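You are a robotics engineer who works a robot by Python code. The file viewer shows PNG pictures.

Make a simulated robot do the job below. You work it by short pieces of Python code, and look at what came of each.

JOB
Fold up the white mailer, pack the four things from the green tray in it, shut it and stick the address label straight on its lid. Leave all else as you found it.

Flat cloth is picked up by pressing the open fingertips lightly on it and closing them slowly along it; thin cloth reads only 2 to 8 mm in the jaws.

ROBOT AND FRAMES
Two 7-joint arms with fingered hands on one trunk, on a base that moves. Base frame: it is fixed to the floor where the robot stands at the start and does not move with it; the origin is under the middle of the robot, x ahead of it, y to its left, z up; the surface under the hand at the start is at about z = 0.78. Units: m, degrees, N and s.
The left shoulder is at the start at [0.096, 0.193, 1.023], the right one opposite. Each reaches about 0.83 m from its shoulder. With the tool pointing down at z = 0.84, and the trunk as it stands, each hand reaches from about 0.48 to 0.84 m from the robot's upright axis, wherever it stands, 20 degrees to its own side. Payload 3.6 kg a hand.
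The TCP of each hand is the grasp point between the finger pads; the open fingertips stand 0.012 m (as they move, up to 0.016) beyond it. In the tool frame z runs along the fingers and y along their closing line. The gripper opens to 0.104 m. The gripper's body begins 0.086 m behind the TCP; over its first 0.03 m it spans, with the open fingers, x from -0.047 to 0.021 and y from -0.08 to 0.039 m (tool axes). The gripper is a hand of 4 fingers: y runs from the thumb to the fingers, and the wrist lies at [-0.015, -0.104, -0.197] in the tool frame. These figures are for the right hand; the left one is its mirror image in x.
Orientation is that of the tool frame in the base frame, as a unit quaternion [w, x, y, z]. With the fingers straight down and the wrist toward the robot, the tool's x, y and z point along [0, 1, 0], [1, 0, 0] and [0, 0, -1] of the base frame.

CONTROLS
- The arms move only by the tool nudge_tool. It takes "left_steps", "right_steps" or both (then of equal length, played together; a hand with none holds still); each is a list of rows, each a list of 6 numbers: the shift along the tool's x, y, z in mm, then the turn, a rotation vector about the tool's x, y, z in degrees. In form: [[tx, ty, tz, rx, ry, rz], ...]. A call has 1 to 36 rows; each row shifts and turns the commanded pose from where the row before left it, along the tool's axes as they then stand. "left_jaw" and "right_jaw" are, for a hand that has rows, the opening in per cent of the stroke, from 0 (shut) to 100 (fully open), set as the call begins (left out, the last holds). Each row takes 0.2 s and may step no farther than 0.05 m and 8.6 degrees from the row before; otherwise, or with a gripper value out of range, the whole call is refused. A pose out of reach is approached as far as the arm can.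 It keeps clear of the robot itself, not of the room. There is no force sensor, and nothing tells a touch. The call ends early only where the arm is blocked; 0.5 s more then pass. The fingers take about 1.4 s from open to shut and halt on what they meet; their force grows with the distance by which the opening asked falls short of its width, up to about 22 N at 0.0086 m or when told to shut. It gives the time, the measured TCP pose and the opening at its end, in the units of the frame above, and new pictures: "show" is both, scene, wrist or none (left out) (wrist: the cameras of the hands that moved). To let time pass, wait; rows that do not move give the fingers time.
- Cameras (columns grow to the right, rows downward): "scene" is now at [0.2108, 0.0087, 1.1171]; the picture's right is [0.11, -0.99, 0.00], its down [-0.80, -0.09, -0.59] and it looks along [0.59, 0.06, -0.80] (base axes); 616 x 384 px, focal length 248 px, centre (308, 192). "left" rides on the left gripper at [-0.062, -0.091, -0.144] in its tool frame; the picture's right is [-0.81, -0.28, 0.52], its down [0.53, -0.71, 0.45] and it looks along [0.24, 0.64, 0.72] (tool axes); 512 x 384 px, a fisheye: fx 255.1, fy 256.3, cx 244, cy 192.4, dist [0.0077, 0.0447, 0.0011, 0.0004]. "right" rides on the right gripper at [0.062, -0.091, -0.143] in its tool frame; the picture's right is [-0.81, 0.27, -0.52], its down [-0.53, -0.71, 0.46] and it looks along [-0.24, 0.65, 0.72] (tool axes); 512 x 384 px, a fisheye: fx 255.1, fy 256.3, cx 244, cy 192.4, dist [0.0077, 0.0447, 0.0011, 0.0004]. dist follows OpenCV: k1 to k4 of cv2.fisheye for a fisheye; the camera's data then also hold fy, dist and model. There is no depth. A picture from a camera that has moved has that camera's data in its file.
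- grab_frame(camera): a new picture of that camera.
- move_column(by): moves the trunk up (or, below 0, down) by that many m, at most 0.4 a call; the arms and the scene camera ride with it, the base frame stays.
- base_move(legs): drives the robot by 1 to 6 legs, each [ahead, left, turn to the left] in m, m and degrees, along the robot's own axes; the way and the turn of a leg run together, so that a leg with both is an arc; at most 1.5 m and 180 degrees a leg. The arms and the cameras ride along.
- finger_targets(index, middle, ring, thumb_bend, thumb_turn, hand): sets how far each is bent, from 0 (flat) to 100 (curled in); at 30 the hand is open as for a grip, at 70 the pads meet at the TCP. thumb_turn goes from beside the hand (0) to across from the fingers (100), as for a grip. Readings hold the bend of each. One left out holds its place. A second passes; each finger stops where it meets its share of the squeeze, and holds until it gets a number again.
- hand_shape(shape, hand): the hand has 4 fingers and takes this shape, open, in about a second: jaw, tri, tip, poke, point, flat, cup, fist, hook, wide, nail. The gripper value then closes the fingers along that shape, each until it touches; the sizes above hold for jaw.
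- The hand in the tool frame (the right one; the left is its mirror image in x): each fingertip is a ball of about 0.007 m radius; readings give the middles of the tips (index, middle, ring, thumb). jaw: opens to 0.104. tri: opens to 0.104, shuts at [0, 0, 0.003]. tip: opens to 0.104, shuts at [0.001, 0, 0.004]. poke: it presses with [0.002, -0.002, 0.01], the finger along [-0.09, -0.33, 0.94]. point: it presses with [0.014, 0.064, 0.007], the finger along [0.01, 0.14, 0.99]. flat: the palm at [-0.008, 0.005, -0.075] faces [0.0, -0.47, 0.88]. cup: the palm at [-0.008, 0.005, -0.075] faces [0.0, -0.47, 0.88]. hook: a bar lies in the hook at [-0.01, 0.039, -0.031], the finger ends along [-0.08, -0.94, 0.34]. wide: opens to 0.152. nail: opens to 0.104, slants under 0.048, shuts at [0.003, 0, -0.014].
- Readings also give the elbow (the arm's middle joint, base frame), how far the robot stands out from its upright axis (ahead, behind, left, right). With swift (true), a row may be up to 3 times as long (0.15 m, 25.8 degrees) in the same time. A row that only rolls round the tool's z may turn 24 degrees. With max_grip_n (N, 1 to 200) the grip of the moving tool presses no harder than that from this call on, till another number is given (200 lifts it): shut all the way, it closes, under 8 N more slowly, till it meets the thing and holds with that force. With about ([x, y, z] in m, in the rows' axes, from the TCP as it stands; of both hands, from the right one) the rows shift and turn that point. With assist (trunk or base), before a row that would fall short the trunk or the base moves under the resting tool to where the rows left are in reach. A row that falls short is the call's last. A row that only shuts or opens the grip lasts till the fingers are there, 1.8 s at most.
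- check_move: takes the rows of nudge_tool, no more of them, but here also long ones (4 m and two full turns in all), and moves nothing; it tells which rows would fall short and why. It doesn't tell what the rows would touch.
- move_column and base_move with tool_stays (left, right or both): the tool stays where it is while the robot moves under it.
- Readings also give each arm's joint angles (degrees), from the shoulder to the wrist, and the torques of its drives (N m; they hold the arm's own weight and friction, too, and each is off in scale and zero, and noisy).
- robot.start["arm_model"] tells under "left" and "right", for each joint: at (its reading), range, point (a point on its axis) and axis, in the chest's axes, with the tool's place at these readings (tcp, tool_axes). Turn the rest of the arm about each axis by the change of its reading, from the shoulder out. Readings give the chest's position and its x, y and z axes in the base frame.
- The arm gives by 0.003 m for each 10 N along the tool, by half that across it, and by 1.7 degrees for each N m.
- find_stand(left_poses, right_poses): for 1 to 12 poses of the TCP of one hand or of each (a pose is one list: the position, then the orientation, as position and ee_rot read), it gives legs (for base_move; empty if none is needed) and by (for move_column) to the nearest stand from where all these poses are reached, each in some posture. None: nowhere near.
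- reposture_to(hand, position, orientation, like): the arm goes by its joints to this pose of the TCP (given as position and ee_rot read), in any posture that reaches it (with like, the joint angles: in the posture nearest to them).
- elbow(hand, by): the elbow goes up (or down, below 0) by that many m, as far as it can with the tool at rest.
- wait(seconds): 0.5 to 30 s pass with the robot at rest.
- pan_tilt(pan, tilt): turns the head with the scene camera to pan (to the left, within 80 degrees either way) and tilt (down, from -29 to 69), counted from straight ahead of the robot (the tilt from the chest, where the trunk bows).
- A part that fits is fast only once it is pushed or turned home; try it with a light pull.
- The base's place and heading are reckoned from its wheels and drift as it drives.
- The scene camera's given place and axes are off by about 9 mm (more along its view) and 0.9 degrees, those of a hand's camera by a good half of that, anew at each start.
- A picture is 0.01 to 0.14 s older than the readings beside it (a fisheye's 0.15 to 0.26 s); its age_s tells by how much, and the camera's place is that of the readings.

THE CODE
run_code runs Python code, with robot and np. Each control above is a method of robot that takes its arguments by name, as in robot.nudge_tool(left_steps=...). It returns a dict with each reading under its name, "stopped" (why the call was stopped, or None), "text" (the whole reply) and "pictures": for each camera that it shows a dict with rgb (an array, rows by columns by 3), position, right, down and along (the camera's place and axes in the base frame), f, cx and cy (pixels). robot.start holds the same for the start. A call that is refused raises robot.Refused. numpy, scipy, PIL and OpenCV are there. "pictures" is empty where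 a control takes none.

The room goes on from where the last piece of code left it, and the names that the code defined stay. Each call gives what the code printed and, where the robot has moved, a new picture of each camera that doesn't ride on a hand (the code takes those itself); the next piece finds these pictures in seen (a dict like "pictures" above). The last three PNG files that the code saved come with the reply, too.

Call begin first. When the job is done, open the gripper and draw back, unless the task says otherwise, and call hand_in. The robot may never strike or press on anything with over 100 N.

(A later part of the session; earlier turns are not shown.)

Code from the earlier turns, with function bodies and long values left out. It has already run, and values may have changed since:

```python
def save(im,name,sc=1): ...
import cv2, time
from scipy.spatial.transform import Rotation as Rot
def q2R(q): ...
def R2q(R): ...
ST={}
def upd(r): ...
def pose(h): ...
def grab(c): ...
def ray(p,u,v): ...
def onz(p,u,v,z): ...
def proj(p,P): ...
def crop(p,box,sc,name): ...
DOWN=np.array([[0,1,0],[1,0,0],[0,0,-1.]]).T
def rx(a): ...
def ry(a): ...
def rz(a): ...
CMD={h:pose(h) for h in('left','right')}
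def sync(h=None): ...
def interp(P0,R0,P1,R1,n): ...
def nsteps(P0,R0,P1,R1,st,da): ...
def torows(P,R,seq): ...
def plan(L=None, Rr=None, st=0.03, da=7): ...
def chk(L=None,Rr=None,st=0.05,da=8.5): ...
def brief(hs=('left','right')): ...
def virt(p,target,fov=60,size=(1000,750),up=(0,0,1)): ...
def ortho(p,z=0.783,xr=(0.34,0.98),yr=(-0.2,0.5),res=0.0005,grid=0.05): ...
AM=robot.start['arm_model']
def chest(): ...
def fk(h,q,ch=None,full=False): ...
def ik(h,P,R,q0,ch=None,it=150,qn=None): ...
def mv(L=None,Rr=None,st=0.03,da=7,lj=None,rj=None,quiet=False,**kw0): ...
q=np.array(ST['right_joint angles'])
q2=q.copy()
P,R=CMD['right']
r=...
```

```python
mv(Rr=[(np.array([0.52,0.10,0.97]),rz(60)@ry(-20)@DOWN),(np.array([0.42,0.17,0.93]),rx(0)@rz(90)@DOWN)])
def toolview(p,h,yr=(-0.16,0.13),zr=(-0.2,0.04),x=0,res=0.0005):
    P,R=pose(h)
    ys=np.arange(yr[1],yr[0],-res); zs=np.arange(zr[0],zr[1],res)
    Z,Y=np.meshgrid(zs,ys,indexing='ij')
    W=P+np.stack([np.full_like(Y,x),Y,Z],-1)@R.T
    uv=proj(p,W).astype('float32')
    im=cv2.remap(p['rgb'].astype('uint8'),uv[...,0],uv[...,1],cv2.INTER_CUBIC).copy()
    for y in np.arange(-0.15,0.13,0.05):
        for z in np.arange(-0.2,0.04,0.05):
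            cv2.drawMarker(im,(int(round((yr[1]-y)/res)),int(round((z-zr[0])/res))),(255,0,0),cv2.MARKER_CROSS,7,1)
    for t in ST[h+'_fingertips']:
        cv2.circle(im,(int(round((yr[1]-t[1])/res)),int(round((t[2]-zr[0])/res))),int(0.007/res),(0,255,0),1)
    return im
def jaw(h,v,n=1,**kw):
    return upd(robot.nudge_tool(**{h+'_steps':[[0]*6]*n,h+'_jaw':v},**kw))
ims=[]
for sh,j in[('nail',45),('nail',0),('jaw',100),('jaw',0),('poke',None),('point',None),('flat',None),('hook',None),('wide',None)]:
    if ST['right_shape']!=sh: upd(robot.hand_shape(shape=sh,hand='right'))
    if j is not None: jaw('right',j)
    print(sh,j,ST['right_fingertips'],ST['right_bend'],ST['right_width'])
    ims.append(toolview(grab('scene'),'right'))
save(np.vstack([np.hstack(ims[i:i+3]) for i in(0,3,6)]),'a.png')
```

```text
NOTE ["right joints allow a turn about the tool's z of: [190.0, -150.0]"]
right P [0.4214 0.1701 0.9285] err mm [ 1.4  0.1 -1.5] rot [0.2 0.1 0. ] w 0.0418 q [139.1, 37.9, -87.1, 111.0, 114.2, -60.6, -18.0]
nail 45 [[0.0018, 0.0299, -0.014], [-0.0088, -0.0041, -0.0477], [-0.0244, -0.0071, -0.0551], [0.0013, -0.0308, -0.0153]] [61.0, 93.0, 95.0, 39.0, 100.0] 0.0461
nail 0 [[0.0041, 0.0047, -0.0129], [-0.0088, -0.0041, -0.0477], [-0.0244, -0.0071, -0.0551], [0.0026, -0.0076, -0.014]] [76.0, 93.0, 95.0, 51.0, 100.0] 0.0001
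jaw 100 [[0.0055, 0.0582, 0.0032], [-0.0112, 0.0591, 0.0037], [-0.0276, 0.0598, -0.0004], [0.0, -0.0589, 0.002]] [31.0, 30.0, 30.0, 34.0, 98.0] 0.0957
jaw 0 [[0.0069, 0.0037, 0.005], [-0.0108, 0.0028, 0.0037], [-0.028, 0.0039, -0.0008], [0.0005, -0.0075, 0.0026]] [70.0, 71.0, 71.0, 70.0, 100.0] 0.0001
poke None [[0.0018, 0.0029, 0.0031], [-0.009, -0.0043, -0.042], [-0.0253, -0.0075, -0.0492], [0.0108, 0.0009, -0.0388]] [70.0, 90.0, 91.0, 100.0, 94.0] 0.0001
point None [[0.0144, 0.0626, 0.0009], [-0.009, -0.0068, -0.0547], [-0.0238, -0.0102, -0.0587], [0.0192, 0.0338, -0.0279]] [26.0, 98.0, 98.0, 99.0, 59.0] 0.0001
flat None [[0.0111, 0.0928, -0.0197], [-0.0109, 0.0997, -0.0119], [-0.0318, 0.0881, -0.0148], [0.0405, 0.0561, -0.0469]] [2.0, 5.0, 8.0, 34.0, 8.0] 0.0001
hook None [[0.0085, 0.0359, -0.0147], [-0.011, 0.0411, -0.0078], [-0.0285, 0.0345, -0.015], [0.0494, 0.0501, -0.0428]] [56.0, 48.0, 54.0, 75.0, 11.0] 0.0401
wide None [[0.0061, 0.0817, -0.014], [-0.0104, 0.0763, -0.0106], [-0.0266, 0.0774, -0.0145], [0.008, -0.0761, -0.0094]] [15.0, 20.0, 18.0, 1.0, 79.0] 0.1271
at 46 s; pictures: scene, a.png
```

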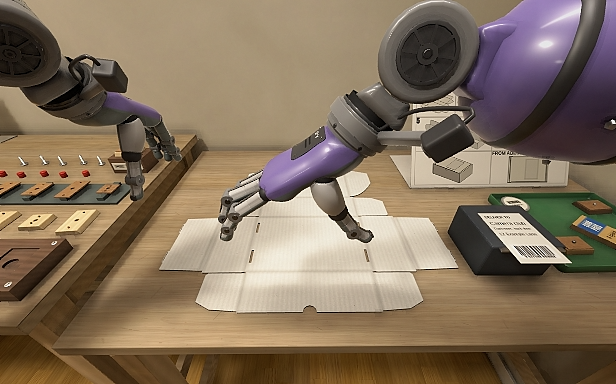

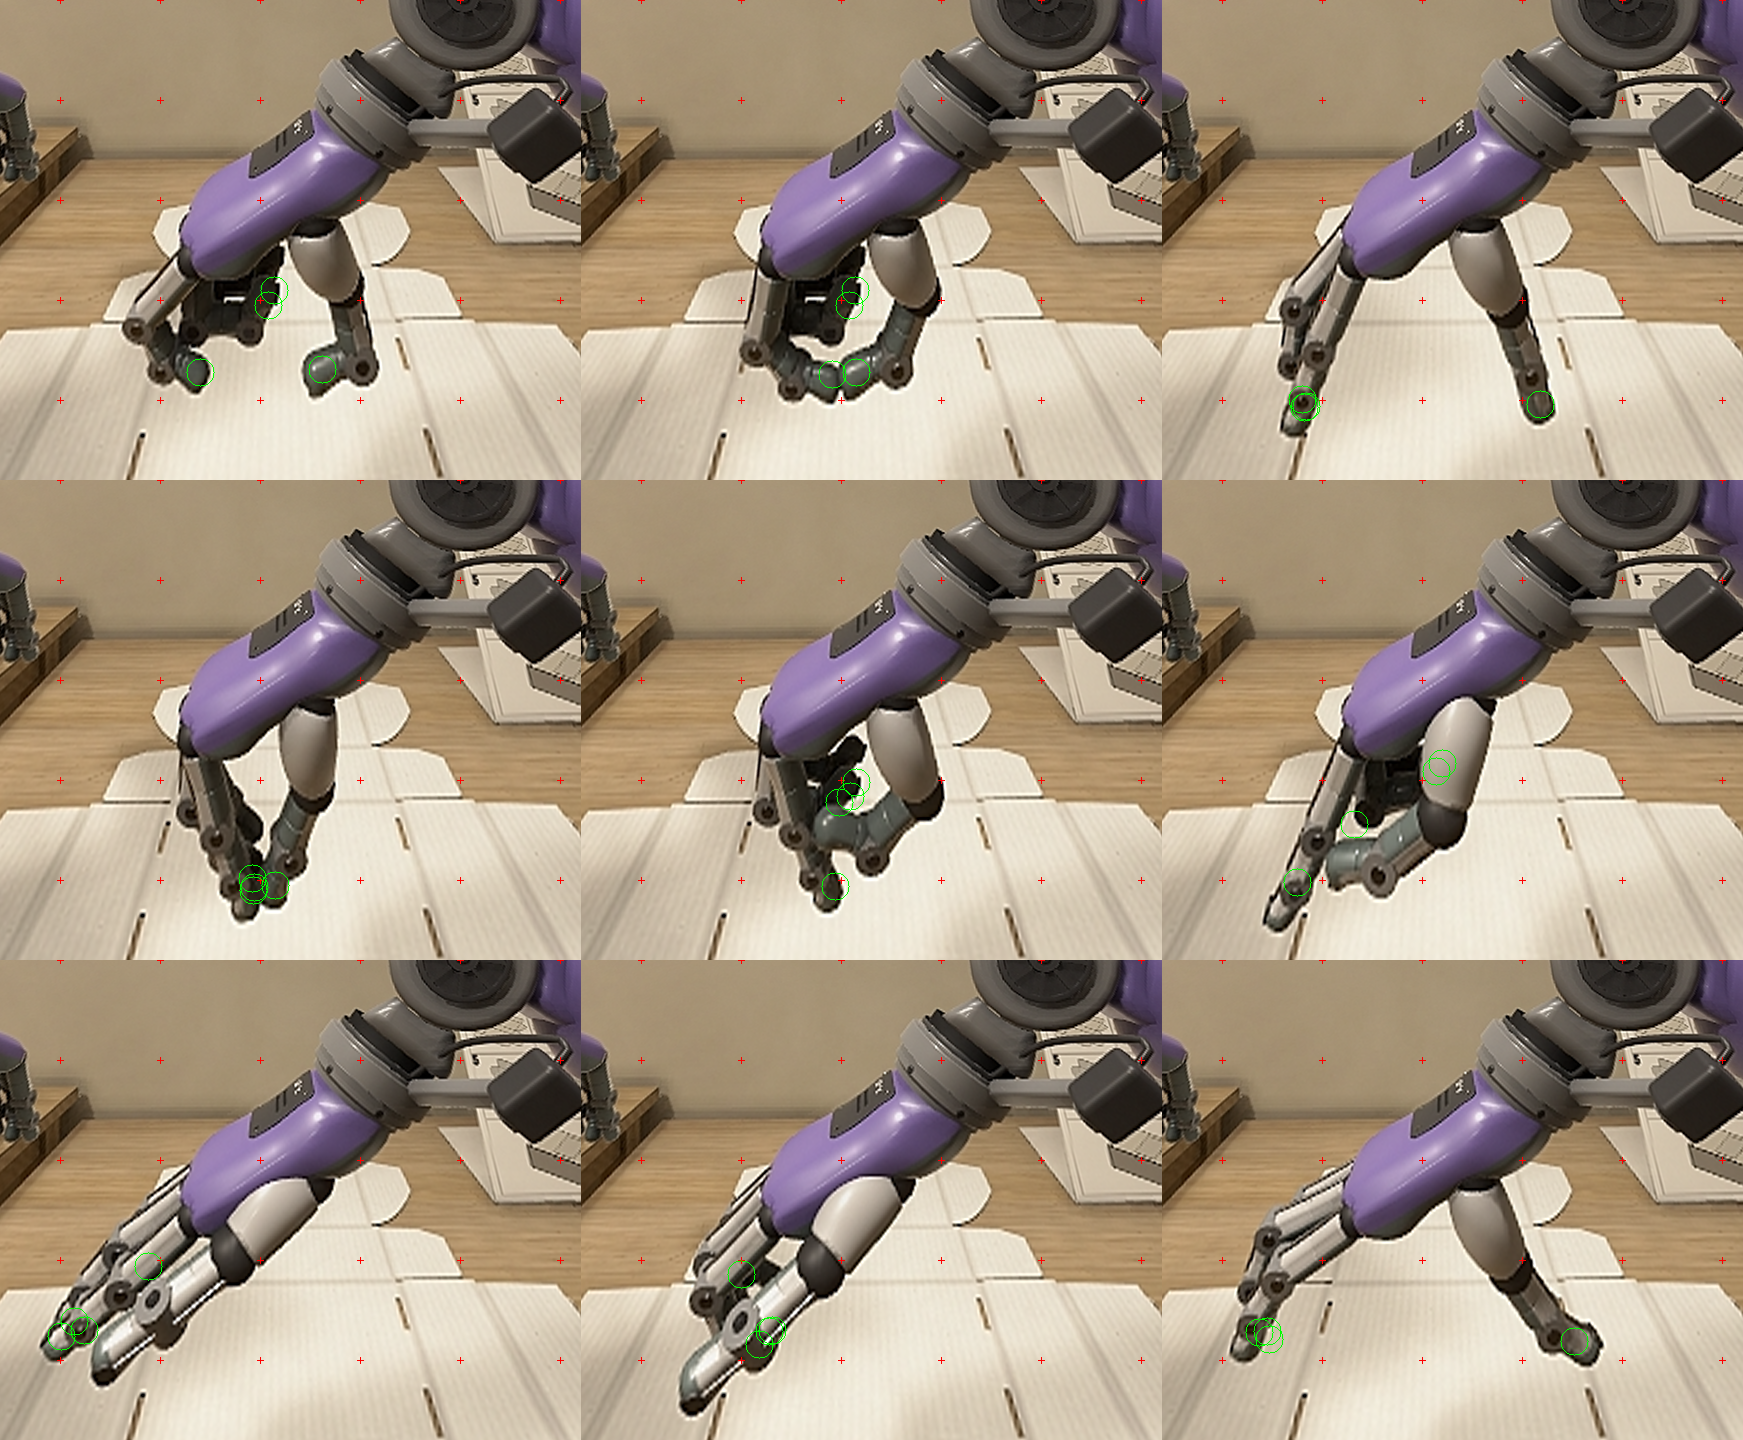

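```python
def mv(L=None,Rr=None,st=0.03,da=7,lj=None,rj=None,quiet=False,**kw0):
    seq=plan(L,Rr,st,da); n=len(next(iter(seq.values())))
    for i in range(0,n,36):
        kw=dict(kw0)
        for k,v in seq.items(): kw[k+'_steps']=torows(*CMD[k],v[i:i+36])
        if i==0:
            if lj is not None: kw['left_jaw']=lj
            if rj is not None: kw['right_jaw']=rj
        r=upd(robot.nudge_tool(**kw))
        for k,v in seq.items(): CMD[k]=v[i:i+36][-1]
        extra=[l for l in r['text'].split('\n') if not l.startswith(('time','left_','right_','trunk travel','robot x','stands out','chest','head pan')) and 'joints allow a turn' not in l]
        if extra: print('NOTE',extra)
        if r['stopped'] or any('short' in e for e in extra):
            print('STOPPED',r['stopped']); brief(seq.keys())
            for k in seq: sync(k)
            return False
    if not quiet: brief(seq.keys())
    return True
def tips(h):
    P,R=pose(h); return P+np.array(ST[h+'_fingertips'])@R.T
def tau(h): return np.array(ST[h+'_joint torques'])
def force(h,t0):
    # external force on the hand (base frame) from the change in drive torques
    p,r,pts,axs=fk(h,ST[h+'_joint angles'],None,True)
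    J=np.cross(axs,p-pts); w=np.array([1,1,1,1,5,5,5.])
    return -np.linalg.lstsq(J*w[:,None],(tau(h)-t0)*w,rcond=None)[0]
upd(robot.hand_shape(shape='nail',hand='right'))
mv(Rr=[(np.array([0.45,0.02,0.93]),rz(45)@DOWN)],rj=45)
RL=rz(-70)@DOWN
mv(L=[(np.array([0.58,0.24,0.88]),RL),(np.array([0.58,0.21,0.815]),RL)],lj=30)
mv(L=(np.array([0.58,0.21,0.806]),RL))
t0=tau('left')
for z in np.arange(0.804,0.787,-0.002):
    mv(L=(np.array([0.58,0.21,z]),RL),quiet=True)
    F=force('left',t0)
    print(round(z,4),pose('left')[0],F.round(1),tau('left'),np.array(ST['left_fingertips'])[:,1:].ravel(),tips('left')[:,2])
    if F[2]>8: break
```

```text
right P [0.4497 0.0218 0.9291] err mm [-0.3  1.8 -0.9] rot [ 0.3  0.  -0. ] w 0.0464 q [148.6, 64.1, -94.8, 125.4, 95.0, -61.1, 19.4]
left P [0.5791 0.2093 0.8127] err mm [-0.9 -0.7 -2.3] rot [0.1 0.1 0. ] w 0.0307 q [106.7, 31.5, -61.1, 84.0, 86.0, -71.7, -25.0]
left P [0.5795 0.2087 0.804 ] err mm [-0.5 -1.3 -2. ] rot [0.1 0.1 0. ] w 0.0307 q [105.7, 31.6, -61.2, 84.0, 85.5, -70.9, -25.3]
0.804 [0.5786 0.2099 0.8022] [-0.7  0.7  1.2] [18.93  1.69  7.05 -0.24  0.08  0.86 -0.03] [ 0.0229  0.0036  0.0226  0.0037  0.023  -0.0006 -0.0238  0.0031] [0.7986 0.7984 0.8027 0.7992]
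0.802 [0.5807 0.2102 0.7995] [-0.6  1.1  1.3] [18.93  1.41  6.96  0.18  0.13  0.9  -0.05] [ 0.0229  0.0036  0.0226  0.0037  0.023  -0.0006 -0.0238  0.0031] [0.7959 0.7957 0.8    0.7965]
0.8 [0.5795 0.2107 0.7988] [-0.3  0.7  1. ] [18.47  2.52  7.16  0.09  0.22  0.89 -0.06] [ 0.0229  0.0036  0.0226  0.0037  0.023  -0.0006 -0.0238  0.0031] [0.7952 0.795  0.7993 0.7958]
0.798 [0.5802 0.2114 0.7974] [-0.2  0.9  1.2] [18.5   1.52  7.42 -0.44  0.21  0.82 -0.07] [ 0.0229  0.0036  0.0226  0.0037  0.023  -0.0006 -0.0238  0.0031] [0.7938 0.7937 0.7979 0.7943]
0.796 [0.5795 0.2115 0.7957] [-0.6  1.   2.2] [18.04  1.5   7.24 -0.19  0.07  0.8  -0.04] [ 0.0229  0.0036  0.0226  0.0037  0.023  -0.0006 -0.0238  0.0031] [0.7921 0.792  0.7962 0.7926]
0.794 [0.5794 0.2114 0.7955] [-0.8  1.5  5.1] [16.81  1.29  6.02 -0.5  -0.06  0.63 -0.08] [ 0.0229  0.0036  0.0226  0.0037  0.023  -0.0006 -0.0238  0.0031] [0.7919 0.7918 0.796  0.7924]
0.792 [0.5791 0.2109 0.795 ] [-0.1  2.1  6.5] [16.24  0.63  5.16 -0.37  0.03  0.46 -0.02] [ 0.0229  0.0036  0.0219  0.0035  0.023  -0.0006 -0.0238  0.0031] [0.7913 0.7914 0.7955 0.792 ]
0.79 [0.5791 0.2108 0.795 ] [-2.   3.7 11. ] [13.9   0.69  4.22 -0.84 -0.26  0.62 -0.1 ] [ 0.0229  0.0036  0.0219  0.0035  0.023  -0.0006 -0.0238  0.0031] [0.7914 0.7915 0.7956 0.7919]
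at 57 s; pictures: scene
```

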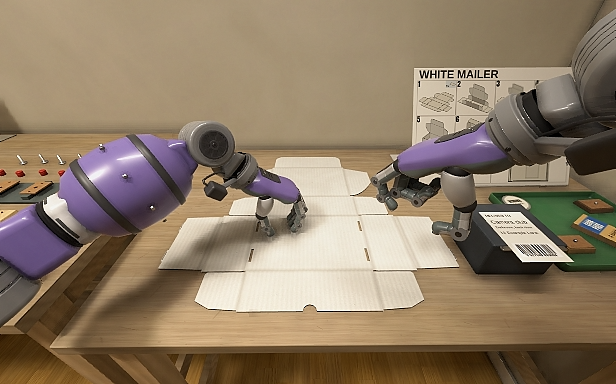

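```python
R1=ry(-4)@DOWN
NAILT=np.array([0.0013,-0.027,-0.003])
def tcp_for(pt,R,off): return np.array(pt,float)-R@np.array(off,float)
chk(Rr=[(tcp_for([0.398,0.08,0.85],R1,NAILT),R1),(tcp_for([0.398,0.08,0.78],R1,NAILT),R1)])
mv(Rr=[(tcp_for([0.398,0.08,0.86],R1,NAILT),R1),(tcp_for([0.398,0.08,0.80],R1,NAILT),R1)])
robot.pan_tilt(pan=0,tilt=55)
def touch(h,d,step=0.002,maxn=12,F0=4,verbose=True):
    d=np.array(d,float); d/=np.linalg.norm(d)
    key='L' if h=='left' else 'Rr'
    mv(**{key:(CMD[h][0]+d*step,None)},quiet=True)
    t0=tau(h)
    for i in range(maxn):
        mv(**{key:(CMD[h][0]+d*step,None)},quiet=True)
        F=force(h,t0)
        if verbose: print('cmd',CMD[h][0],'P',pose(h)[0],'F',F.round(1),ST[h+'_bend'])
        if -F@d>F0: return True
    return False
touch('right',[0,0,-1],F0=3.5)
print(ST['right_fingertips'],tips('right'))
ps=grab('scene');pr=grab('right');pl=grab('left')
crop(ps,(240,120,440,260),6,'a.png');crop(pr,(130,150,330,350),5,'r.png');save(pl['rgb'],'l.png',2)
```

```text
every row is in reach
right fingertips at the last pose, as now bent (base frame): [[0.454, 0.08, 0.795], [0.419, 0.07, 0.827], [0.414, 0.054, 0.833], [0.393, 0.08, 0.791]]
right P [0.4251 0.0787 0.7971] err mm [-0.   0.  -1.8] rot [-0.2  0.  -0.1] w 0.0464 q [135.9, 40.6, -109.7, 140.9, 43.6, -85.9, 106.7]
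cmd [0.4251 0.0787 0.7949] P [0.425  0.0777 0.7951] F [ 0.4 -0.3 -0.1] [61.0, 93.0, 95.0, 39.0, 100.0]
cmd [0.4251 0.0787 0.7929] P [0.4257 0.0776 0.7918] F [ 0.2 -0.7  0.2] [61.0, 93.0, 95.0, 39.0, 100.0]
cmd [0.4251 0.0787 0.7909] P [0.4256 0.078  0.792 ] F [ 0.1 -0.2  0.1] [61.0, 93.0, 95.0, 39.0, 100.0]
cmd [0.4251 0.0787 0.7889] P [0.426  0.0779 0.789 ] F [ 0.4  0.1 -0.8] [61.0, 93.0, 95.0, 39.0, 100.0]
cmd [0.4251 0.0787 0.7869] P [0.4264 0.0781 0.7869] F [ 0.1 -0.7  0.5] [61.0, 93.0, 95.0, 39.0, 100.0]
cmd [0.4251 0.0787 0.7849] P [0.4264 0.078  0.7848] F [ 0.3 -0.1 -0.2] [61.0, 93.0, 95.0, 39.0, 100.0]
cmd [0.4251 0.0787 0.7829] P [0.4273 0.0788 0.7828] F [-0.1 -0.6  0.6] [61.0, 93.0, 95.0, 39.0, 100.0]
cmd [0.4251 0.0787 0.7809] P [0.4269 0.0798 0.78  ] F [ 0.8 -0.  -0.6] [61.0, 93.0, 95.0, 39.0, 100.0]
cmd [0.4251 0.0787 0.7789] P [0.4272 0.0787 0.7787] F [ 0.9 -0.  -0.7] [61.0, 93.0, 95.0, 39.0, 100.0]
cmd [0.4251 0.0787 0.7769] P [0.4268 0.0793 0.7781] F [ 1.3 -0.  -1.3] [61.0, 93.0, 95.0, 39.0, 100.0]
cmd [0.4251 0.0787 0.7749] P [0.4256 0.0792 0.7748] F [1.4 0.6 0.2] [61.0, 93.0, 95.0, 39.0, 100.0]
cmd [0.4251 0.0787 0.7729] P [0.4263 0.0781 0.7748] F [-0.3  1.1  2.9] [61.0, 93.0, 95.0, 39.0, 100.0]
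[[0.002, 0.0305, -0.0144], [-0.0091, -0.0028, -0.0486], [-0.0251, -0.0071, -0.055], [0.0009, -0.0316, -0.0153]] [[0.4557 0.0801 0.7913]
 [0.4201 0.0691 0.8231]
 [0.4154 0.0531 0.8292]
 [0.3937 0.079  0.7879]]
at 69 s; pictures: scene, a.png, r.png, l.png
```

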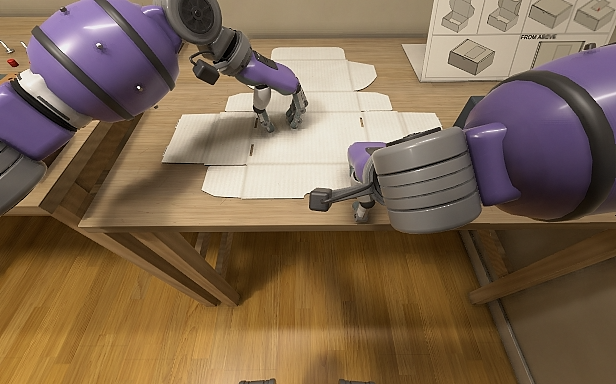

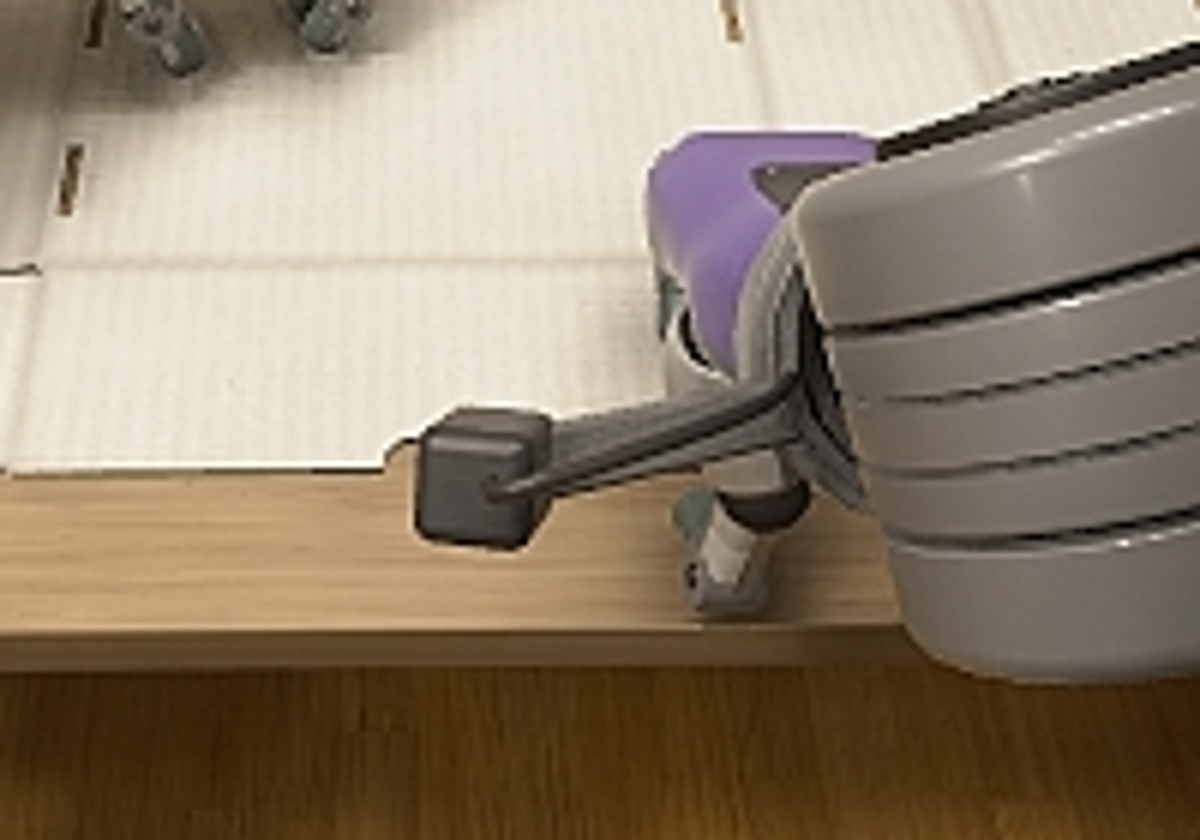

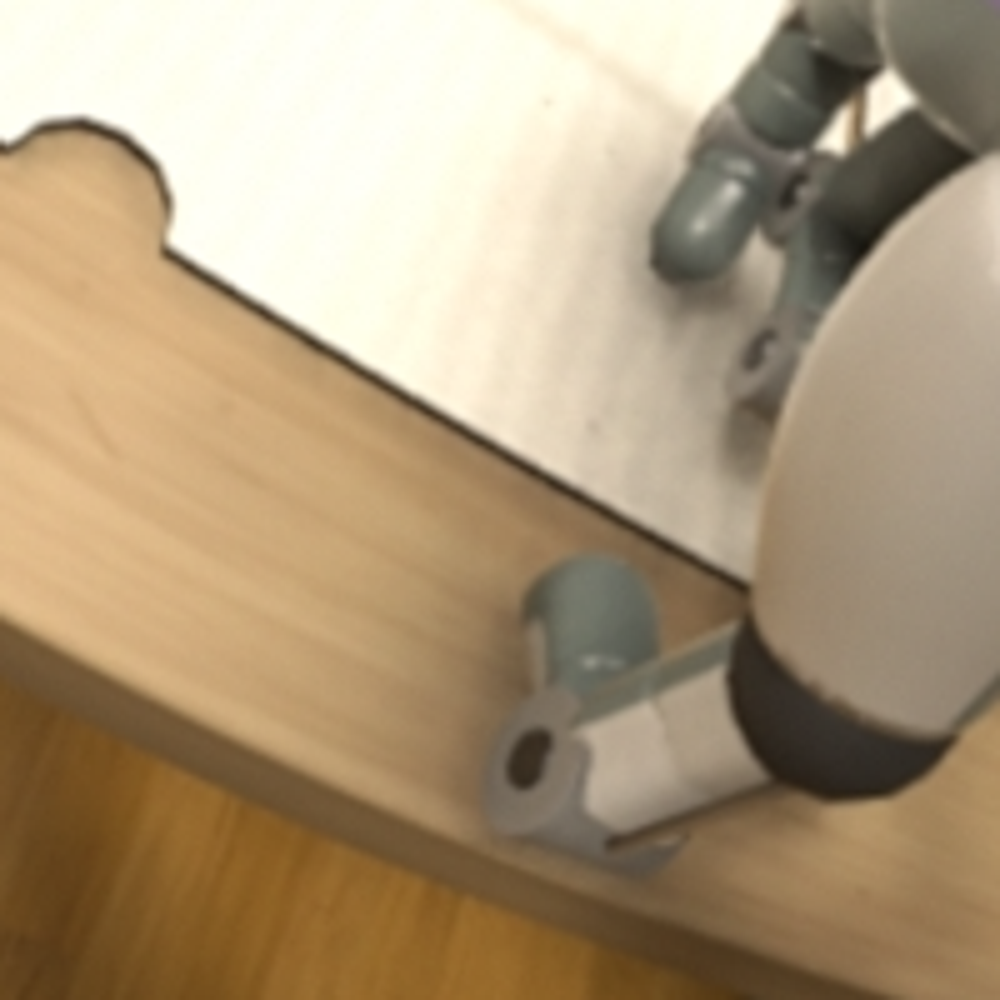

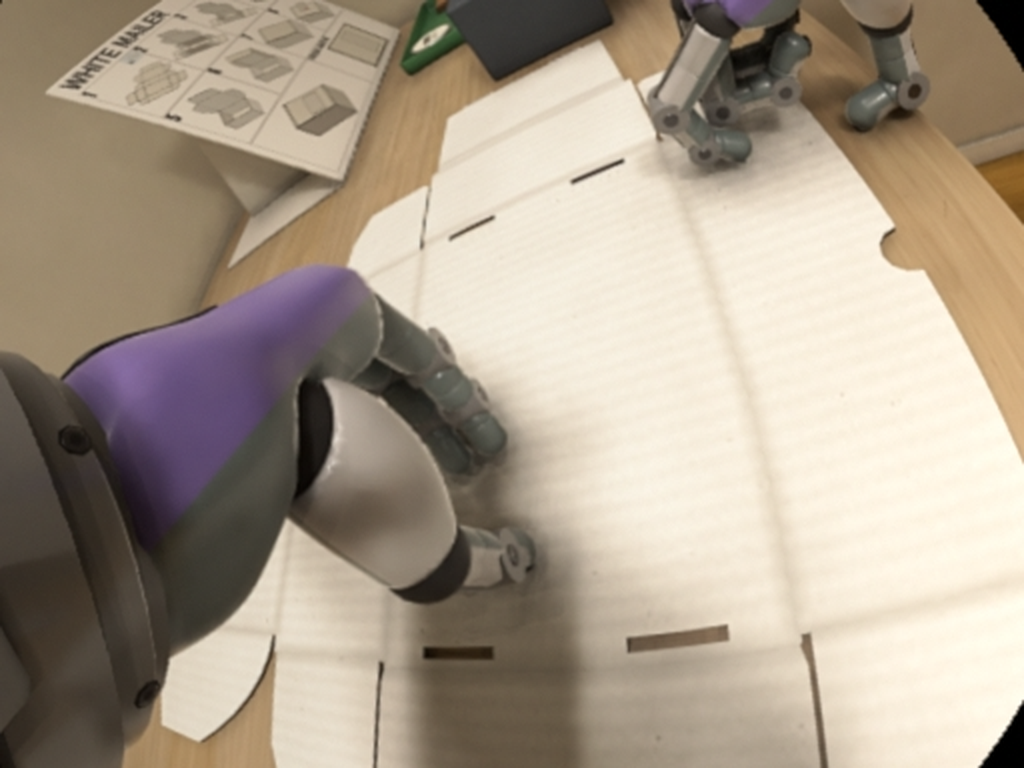

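```python
def rel(h,d,R=None,**kw):
    key='L' if h=='left' else 'Rr'
    return mv(**{key:(CMD[h][0]+np.array(d,float),R)},**kw)
rel('right',[0.004,0,0],quiet=True)
t0=tau('right')
ims=[]
for i in range(6):
    rel('right',[0.003,0,0],quiet=True)
    print('cmd',CMD['right'][0],'P',pose('right')[0],'F',force('right',t0).round(1),ST['right_fingertips'][3],tips('right')[3])
    pl=grab('left'); ims.append(cv2.resize(pl['rgb'][10:130,350:500],None,fx=4,fy=4,interpolation=cv2.INTER_CUBIC))
save(np.vstack([np.hstack(ims[:3]),np.hstack(ims[3:])]),'l.png')
pr=grab('right');crop(pr,(130,150,330,350),5,'r.png')
```

```text
cmd [0.4321 0.0787 0.7729] P [0.4325 0.0777 0.7768] F [ 0.2 -0.5  0. ] [0.0012, -0.0302, -0.0152] [0.4013 0.079  0.7899]
cmd [0.4351 0.0787 0.7729] P [0.4354 0.0792 0.775 ] F [-1.2 -1.5  2.6] [0.0013, -0.0306, -0.015] [0.4038 0.0805 0.7878]
cmd [0.4381 0.0787 0.7729] P [0.4388 0.0789 0.7757] F [ 0.1 -0.7  0.6] [0.0013, -0.0306, -0.015] [0.4072 0.0803 0.7885]
cmd [0.4411 0.0787 0.7729] P [0.4403 0.0785 0.7757] F [-2.7 -0.   2.4] [0.0019, -0.0318, -0.0142] [0.4076 0.0805 0.7878]
cmd [0.4441 0.0787 0.7729] P [0.4425 0.08   0.7765] F [-4.4 -1.1  2.3] [0.0015, -0.0312, -0.014] [0.4105 0.0816 0.7884]
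cmd [0.4471 0.0787 0.7729] P [0.4448 0.0787 0.7764] F [-5.8 -1.8  2.8] [0.0003, -0.0312, -0.0128] [0.4129 0.079  0.7872]
at 74 s; pictures: scene, l.png, r.png
```

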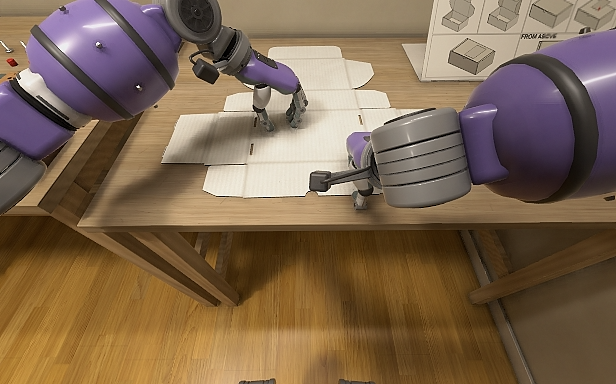

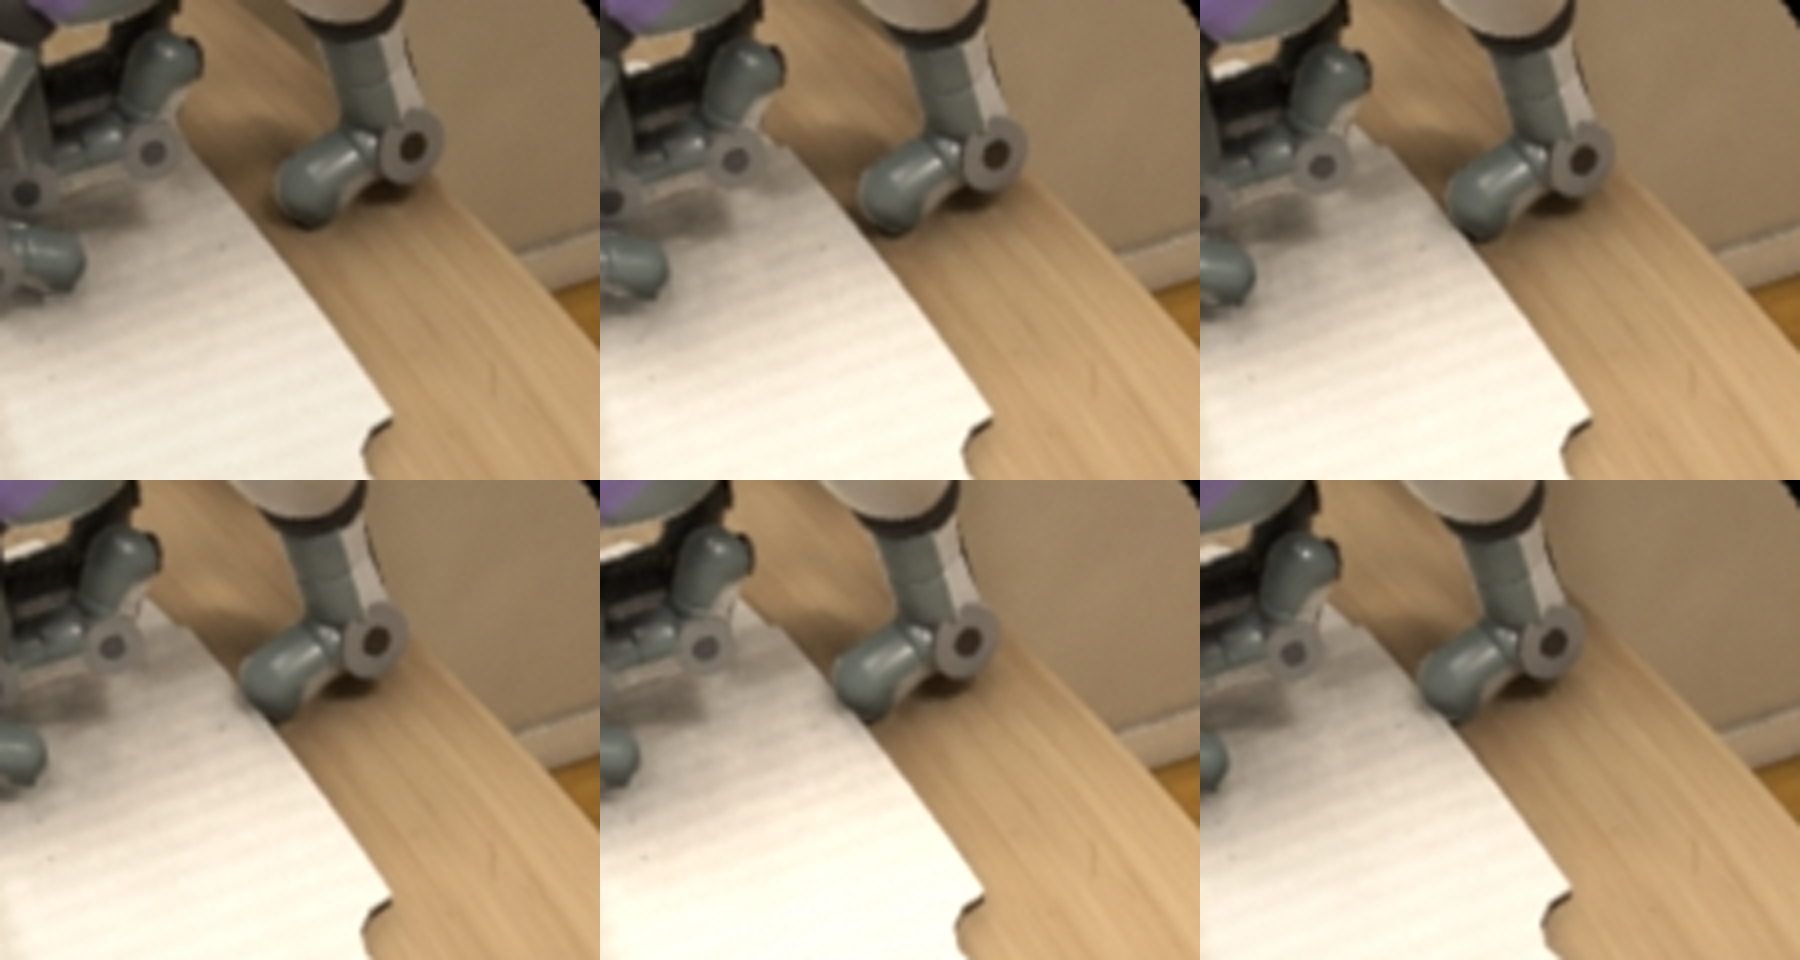

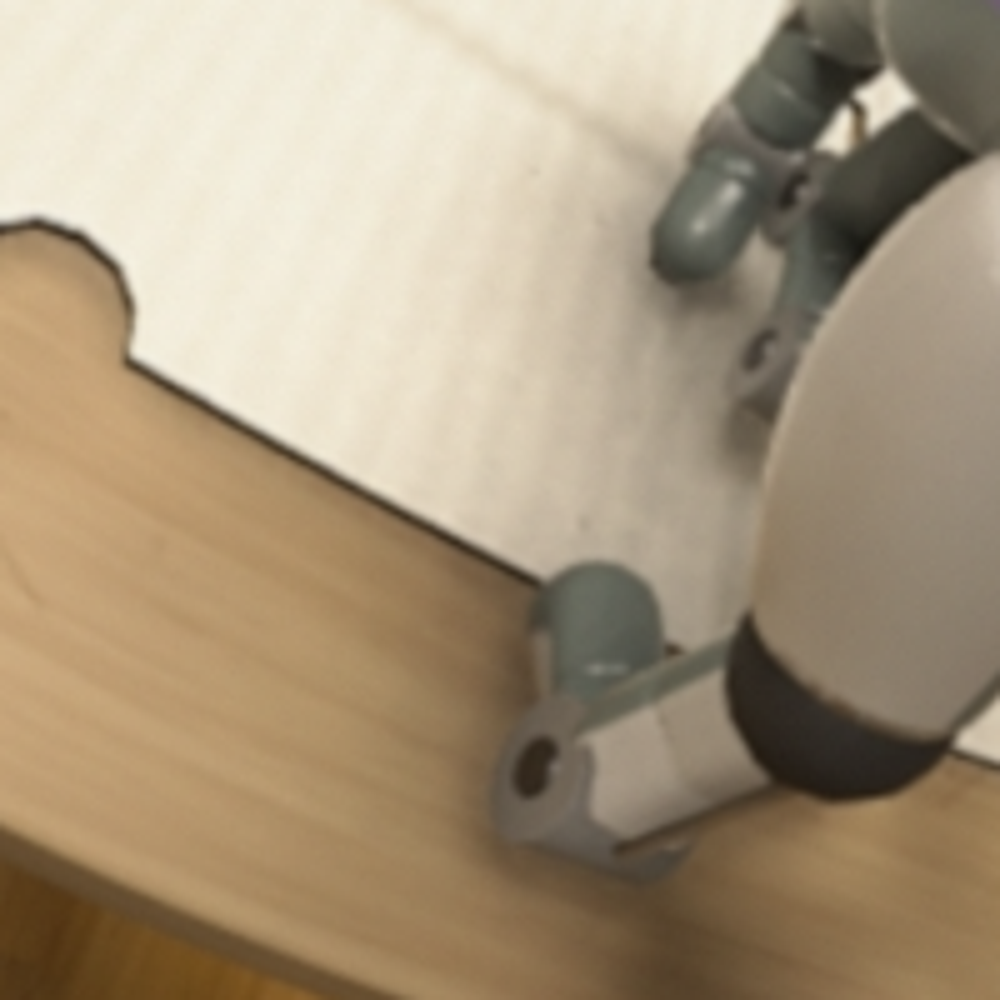

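```python
ims=[]
for d in [(0,0,.004),(0,0,.003),(0.0005,0,.003),(0.001,0,.004),(0.001,0,.004),(0.002,0,.005)]:
    rel('right',d,quiet=True)
    print('cmd',CMD['right'][0],'P',pose('right')[0],'F',force('right',t0).round(1),ST['right_fingertips'][3],tips('right')[3])
    pl=grab('left'); ims.append(cv2.resize(pl['rgb'][10:130,350:500],None,fx=4,fy=4,interpolation=cv2.INTER_CUBIC))
save(np.vstack([np.hstack(ims[:3]),np.hstack(ims[3:])]),'l.png')
pr=grab('right');crop(pr,(130,150,330,350),5,'r.png')
```

```text
cmd [0.4471 0.0787 0.7769] P [0.4469 0.0774 0.7764] F [-2.3 -1.6 -3.5] [0.001, -0.0314, -0.0156] [0.4145 0.0785 0.7898]
cmd [0.4471 0.0787 0.7799] P [0.4464 0.0778 0.7796] F [ 0.2 -0.5 -5.8] [0.0021, -0.0309, -0.0142] [0.4146 0.08   0.7916]
cmd [0.4476 0.0787 0.7829] P [0.4486 0.0778 0.7818] F [ 3.5  0.4 -6.6] [0.0007, -0.0305, -0.0148] [0.4171 0.0785 0.7944]
cmd [0.4486 0.0787 0.7869] P [0.4497 0.0788 0.7867] F [ 2.4 -0.1 -4.9] [0.0007, -0.0305, -0.0148] [0.4182 0.0796 0.7994]
cmd [0.4496 0.0787 0.7909] P [0.45   0.0792 0.7891] F [ 3.1  0.2 -5.5] [0.0007, -0.0305, -0.0148] [0.4185 0.08   0.8018]
cmd [0.4516 0.0787 0.7959] P [0.4528 0.0792 0.7953] F [ 1.2 -0.3 -4. ] [0.0007, -0.0305, -0.0148] [0.4214 0.08   0.808 ]
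at 78 s; pictures: scene, l.png, r.png
```

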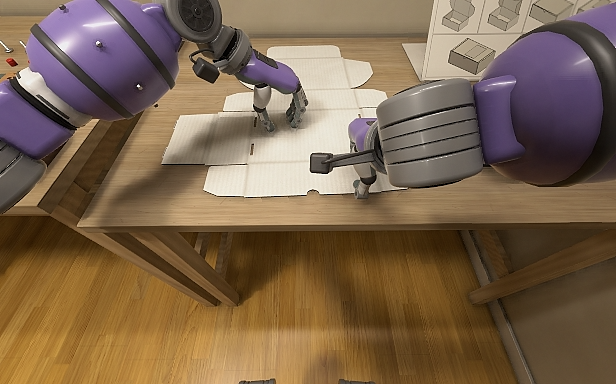

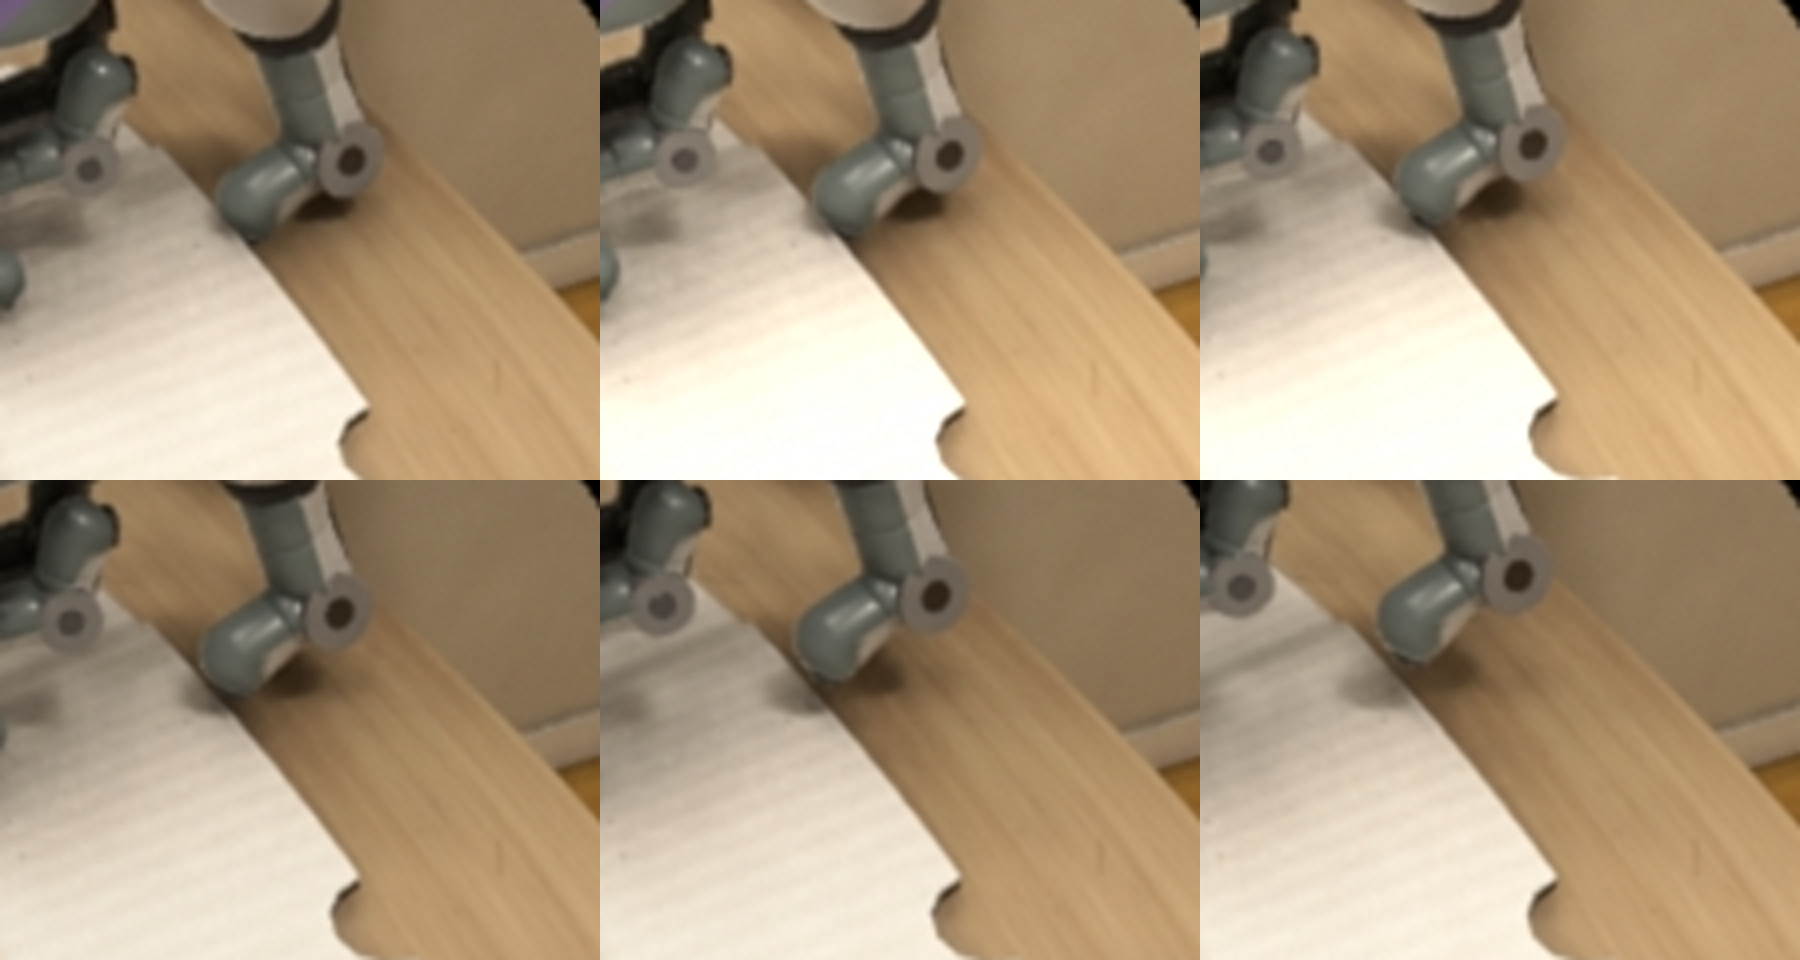

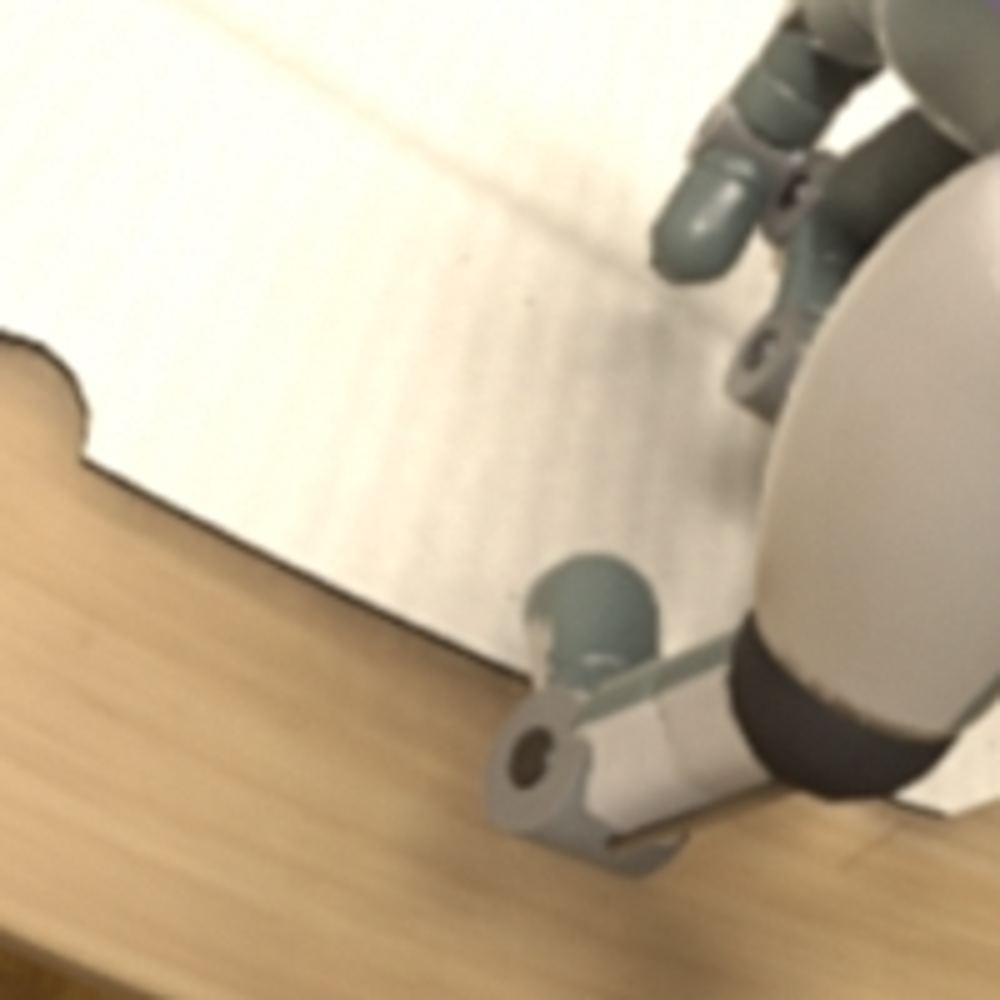

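```python
mv(L=(CMD['left'][0]+[0,0,0.04],None),Rr=(CMD['right'][0]+[0,0,0.04],None))
mv(L=(np.array([0.58,0.28,0.88]),RL),Rr=(np.array([0.55,0.0,0.90]),rz(50)@DOWN))
r=upd(robot.base_move(legs=[[-0.09,0,0]])); sync(); print(ST['robot x, y, heading'])
robot.pan_tilt(pan=0,tilt=45)
# blank model: panels with hinge tree, in the base panel's frame (u ahead, v left)
def hinge(p,a,deg):
    T=np.eye(4); R=Rot.from_rotvec(np.array(a,float)*np.radians(deg)).as_matrix(); T[:3,:3]=R; T[:3,3]=np.array(p)-R@np.array(p); return T
PAN={}
PAN['base']=(None,None,None,[(-.075,-.114),(-.075,.114),(.075,.114),(.075,-.114)])
PAN['front']=('base',(-.075,0,0),(0,1,0),[(-.075,-.111),(-.075,.111),(-.150,.111),(-.150,.01),(-.14,0),(-.150,-.01),(-.150,-.111)])
PAN['back']=('base',(.075,0,0),(0,-1,0),[(.075,-.112),(.075,.112),(.150,.112),(.150,-.112)])
PAN['lid']=('back',(.150,0,0),(0,-1,0),[(.150,-.105),(.150,.105),(.295,.105),(.295,-.105)])
PAN['tuck']=('lid',(.295,0,0),(0,-1,0),[(.295,-.1),(.295,.1),(.35,.1),(.361,.094),(.365,.082),(.365,-.082),(.361,-.094),(.35,-.1)])
for s,n in((1,'L'),(-1,'R')):
    f=lambda L:[(a,b*s) for a,b in L]
    PAN['fear'+n]=('front',(0,.111*s,0),(s,0,0),f([(-.077,.111),(-.077,.177),(-.081,.181),(-.132,.181),(-.145,.157),(-.148,.111)]))
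    PAN['bear'+n]=('back',(0,.112*s,0),(s,0,0),f([(.077,.112),(.077,.177),(.081,.181),(.132,.181),(.145,.157),(.148,.112)]))
    PAN['wing'+n]=('lid',(0,.105*s,0),(s,0,0),f([(.151,.105),(.158,.127),(.18,.15),(.212,.171),(.265,.171),(.287,.105)]))
    PAN['side'+n]=('base',(0,.114*s,0),(s,0,0),f([(-.075,.114),(-.075,.189),(.075,.189),(.075,.114)]))
    PAN['top'+n]=('side'+n,(0,.189*s,0),(s,0,0),f([(-.073,.189),(-.073,.197),(.073,.197),(.073,.189)]))
    PAN['in'+n]=('top'+n,(0,.197*s,0),(s,0,0),f([(-.071,.197),(-.068,.270),(.068,.270),(.071,.197)]))
    PAN['slotA'+n]=('base',(0,0,0),(1,0,0),f([(-.054,.1068),(-.054,.1112),(-.023,.1112),(-.023,.1068)]))
    PAN['slotB'+n]=('base',(0,0,0),(1,0,0),f([(.054,.1068),(.054,.1112),(.023,.1112),(.023,.1068)]))
BOX=dict(x=0.5615,y=0.158,z=0.782,yaw=0.7); ANG={}
def Tbox(B=None):
    B=B or BOX; T=np.eye(4); T[:3,:3]=rz(B['yaw'])@ry(B.get('pitch',0))@rx(B.get('roll',0)); T[:3,3]=[B['x'],B['y'],B['z']]; return T
def Tp(n,A=None,B=None):
    A=ANG if A is None else A
    par,p,a,_=PAN[n]
    return Tbox(B) if par is None else Tp(par,A,B)@hinge(p,a,A.get(n,0))
def PP(n,u,v,w=0,A=None,B=None): return (Tp(n,A,B)@np.array([u,v,w,1.]))[:3]
def poly(n,A=None,B=None):
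    T=Tp(n,A,B); return np.array([(T@np.array([u,v,0,1.]))[:3] for u,v in PAN[n][3]])
def overlay(p,sc=3,box=None,names=None,A=None,B=None,col=(255,0,0),extra=None):
    im=p['rgb'].astype('uint8'); x0,y0,x1,y1=box or (0,0,im.shape[1],im.shape[0])
    im=cv2.resize(im[y0:y1,x0:x1],None,fx=sc,fy=sc,interpolation=cv2.INTER_CUBIC).copy()
    for n in (PAN if names is None else names):
        Q=poly(n,A,B); Q=np.vstack([np.linspace(Q[i],Q[(i+1)%len(Q)],8) for i in range(len(Q))])
        uv=(proj(p,Q)-[x0,y0]+.5)*sc-.5
        if ((Q-p['position'])@p['along']).min()>0.01: cv2.polylines(im,[np.round(uv*8).astype('int32')],True,col,1,cv2.LINE_AA,3)
    if extra is not None:
        for uv in (proj(p,np.array(extra))-[x0,y0]+.5)*sc-.5: cv2.circle(im,tuple(int(round(a)) for a in uv),4,(0,200,0),1,cv2.LINE_AA)
    return im
ps=grab('scene');pl=grab('left');pr=grab('right')
save(ortho(ps),'a.png')
save(overlay(robot.start['pictures']['scene'],4,(80,30,420,230)),'b.png')
```

```text
left P [0.5787 0.2121 0.8288] err mm [-1.3  2.1 -1.2] rot [0.1 0.  0.1] w 0.0314 q [108.8, 32.0, -61.5, 84.2, 87.5, -72.6, -24.3]
right P [0.4521 0.0771 0.8336] err mm [ 0.5 -1.6 -2.3] rot [-0.1  0.  -0.1] w 0.0462 q [141.5, 41.7, -105.6, 136.7, 52.4, -83.3, 100.2]
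left P [0.5782 0.2813 0.8801] err mm [-1.8  1.3  0.1] rot [0.  0.  0.1] w 0.0314 q [112.0, 39.2, -57.4, 83.4, 94.2, -79.3, -30.0]
right P [0.5524 0.001  0.9006] err mm [2.4 1.  0.6] rot [ 0.1 -0.   0.1] w 0.0462 q [142.2, 54.6, -98.8, 99.9, 103.4, -55.5, -6.3]
[-0.1094, 0.16, 0.2]
at 83 s; pictures: scene, a.png, b.png
```

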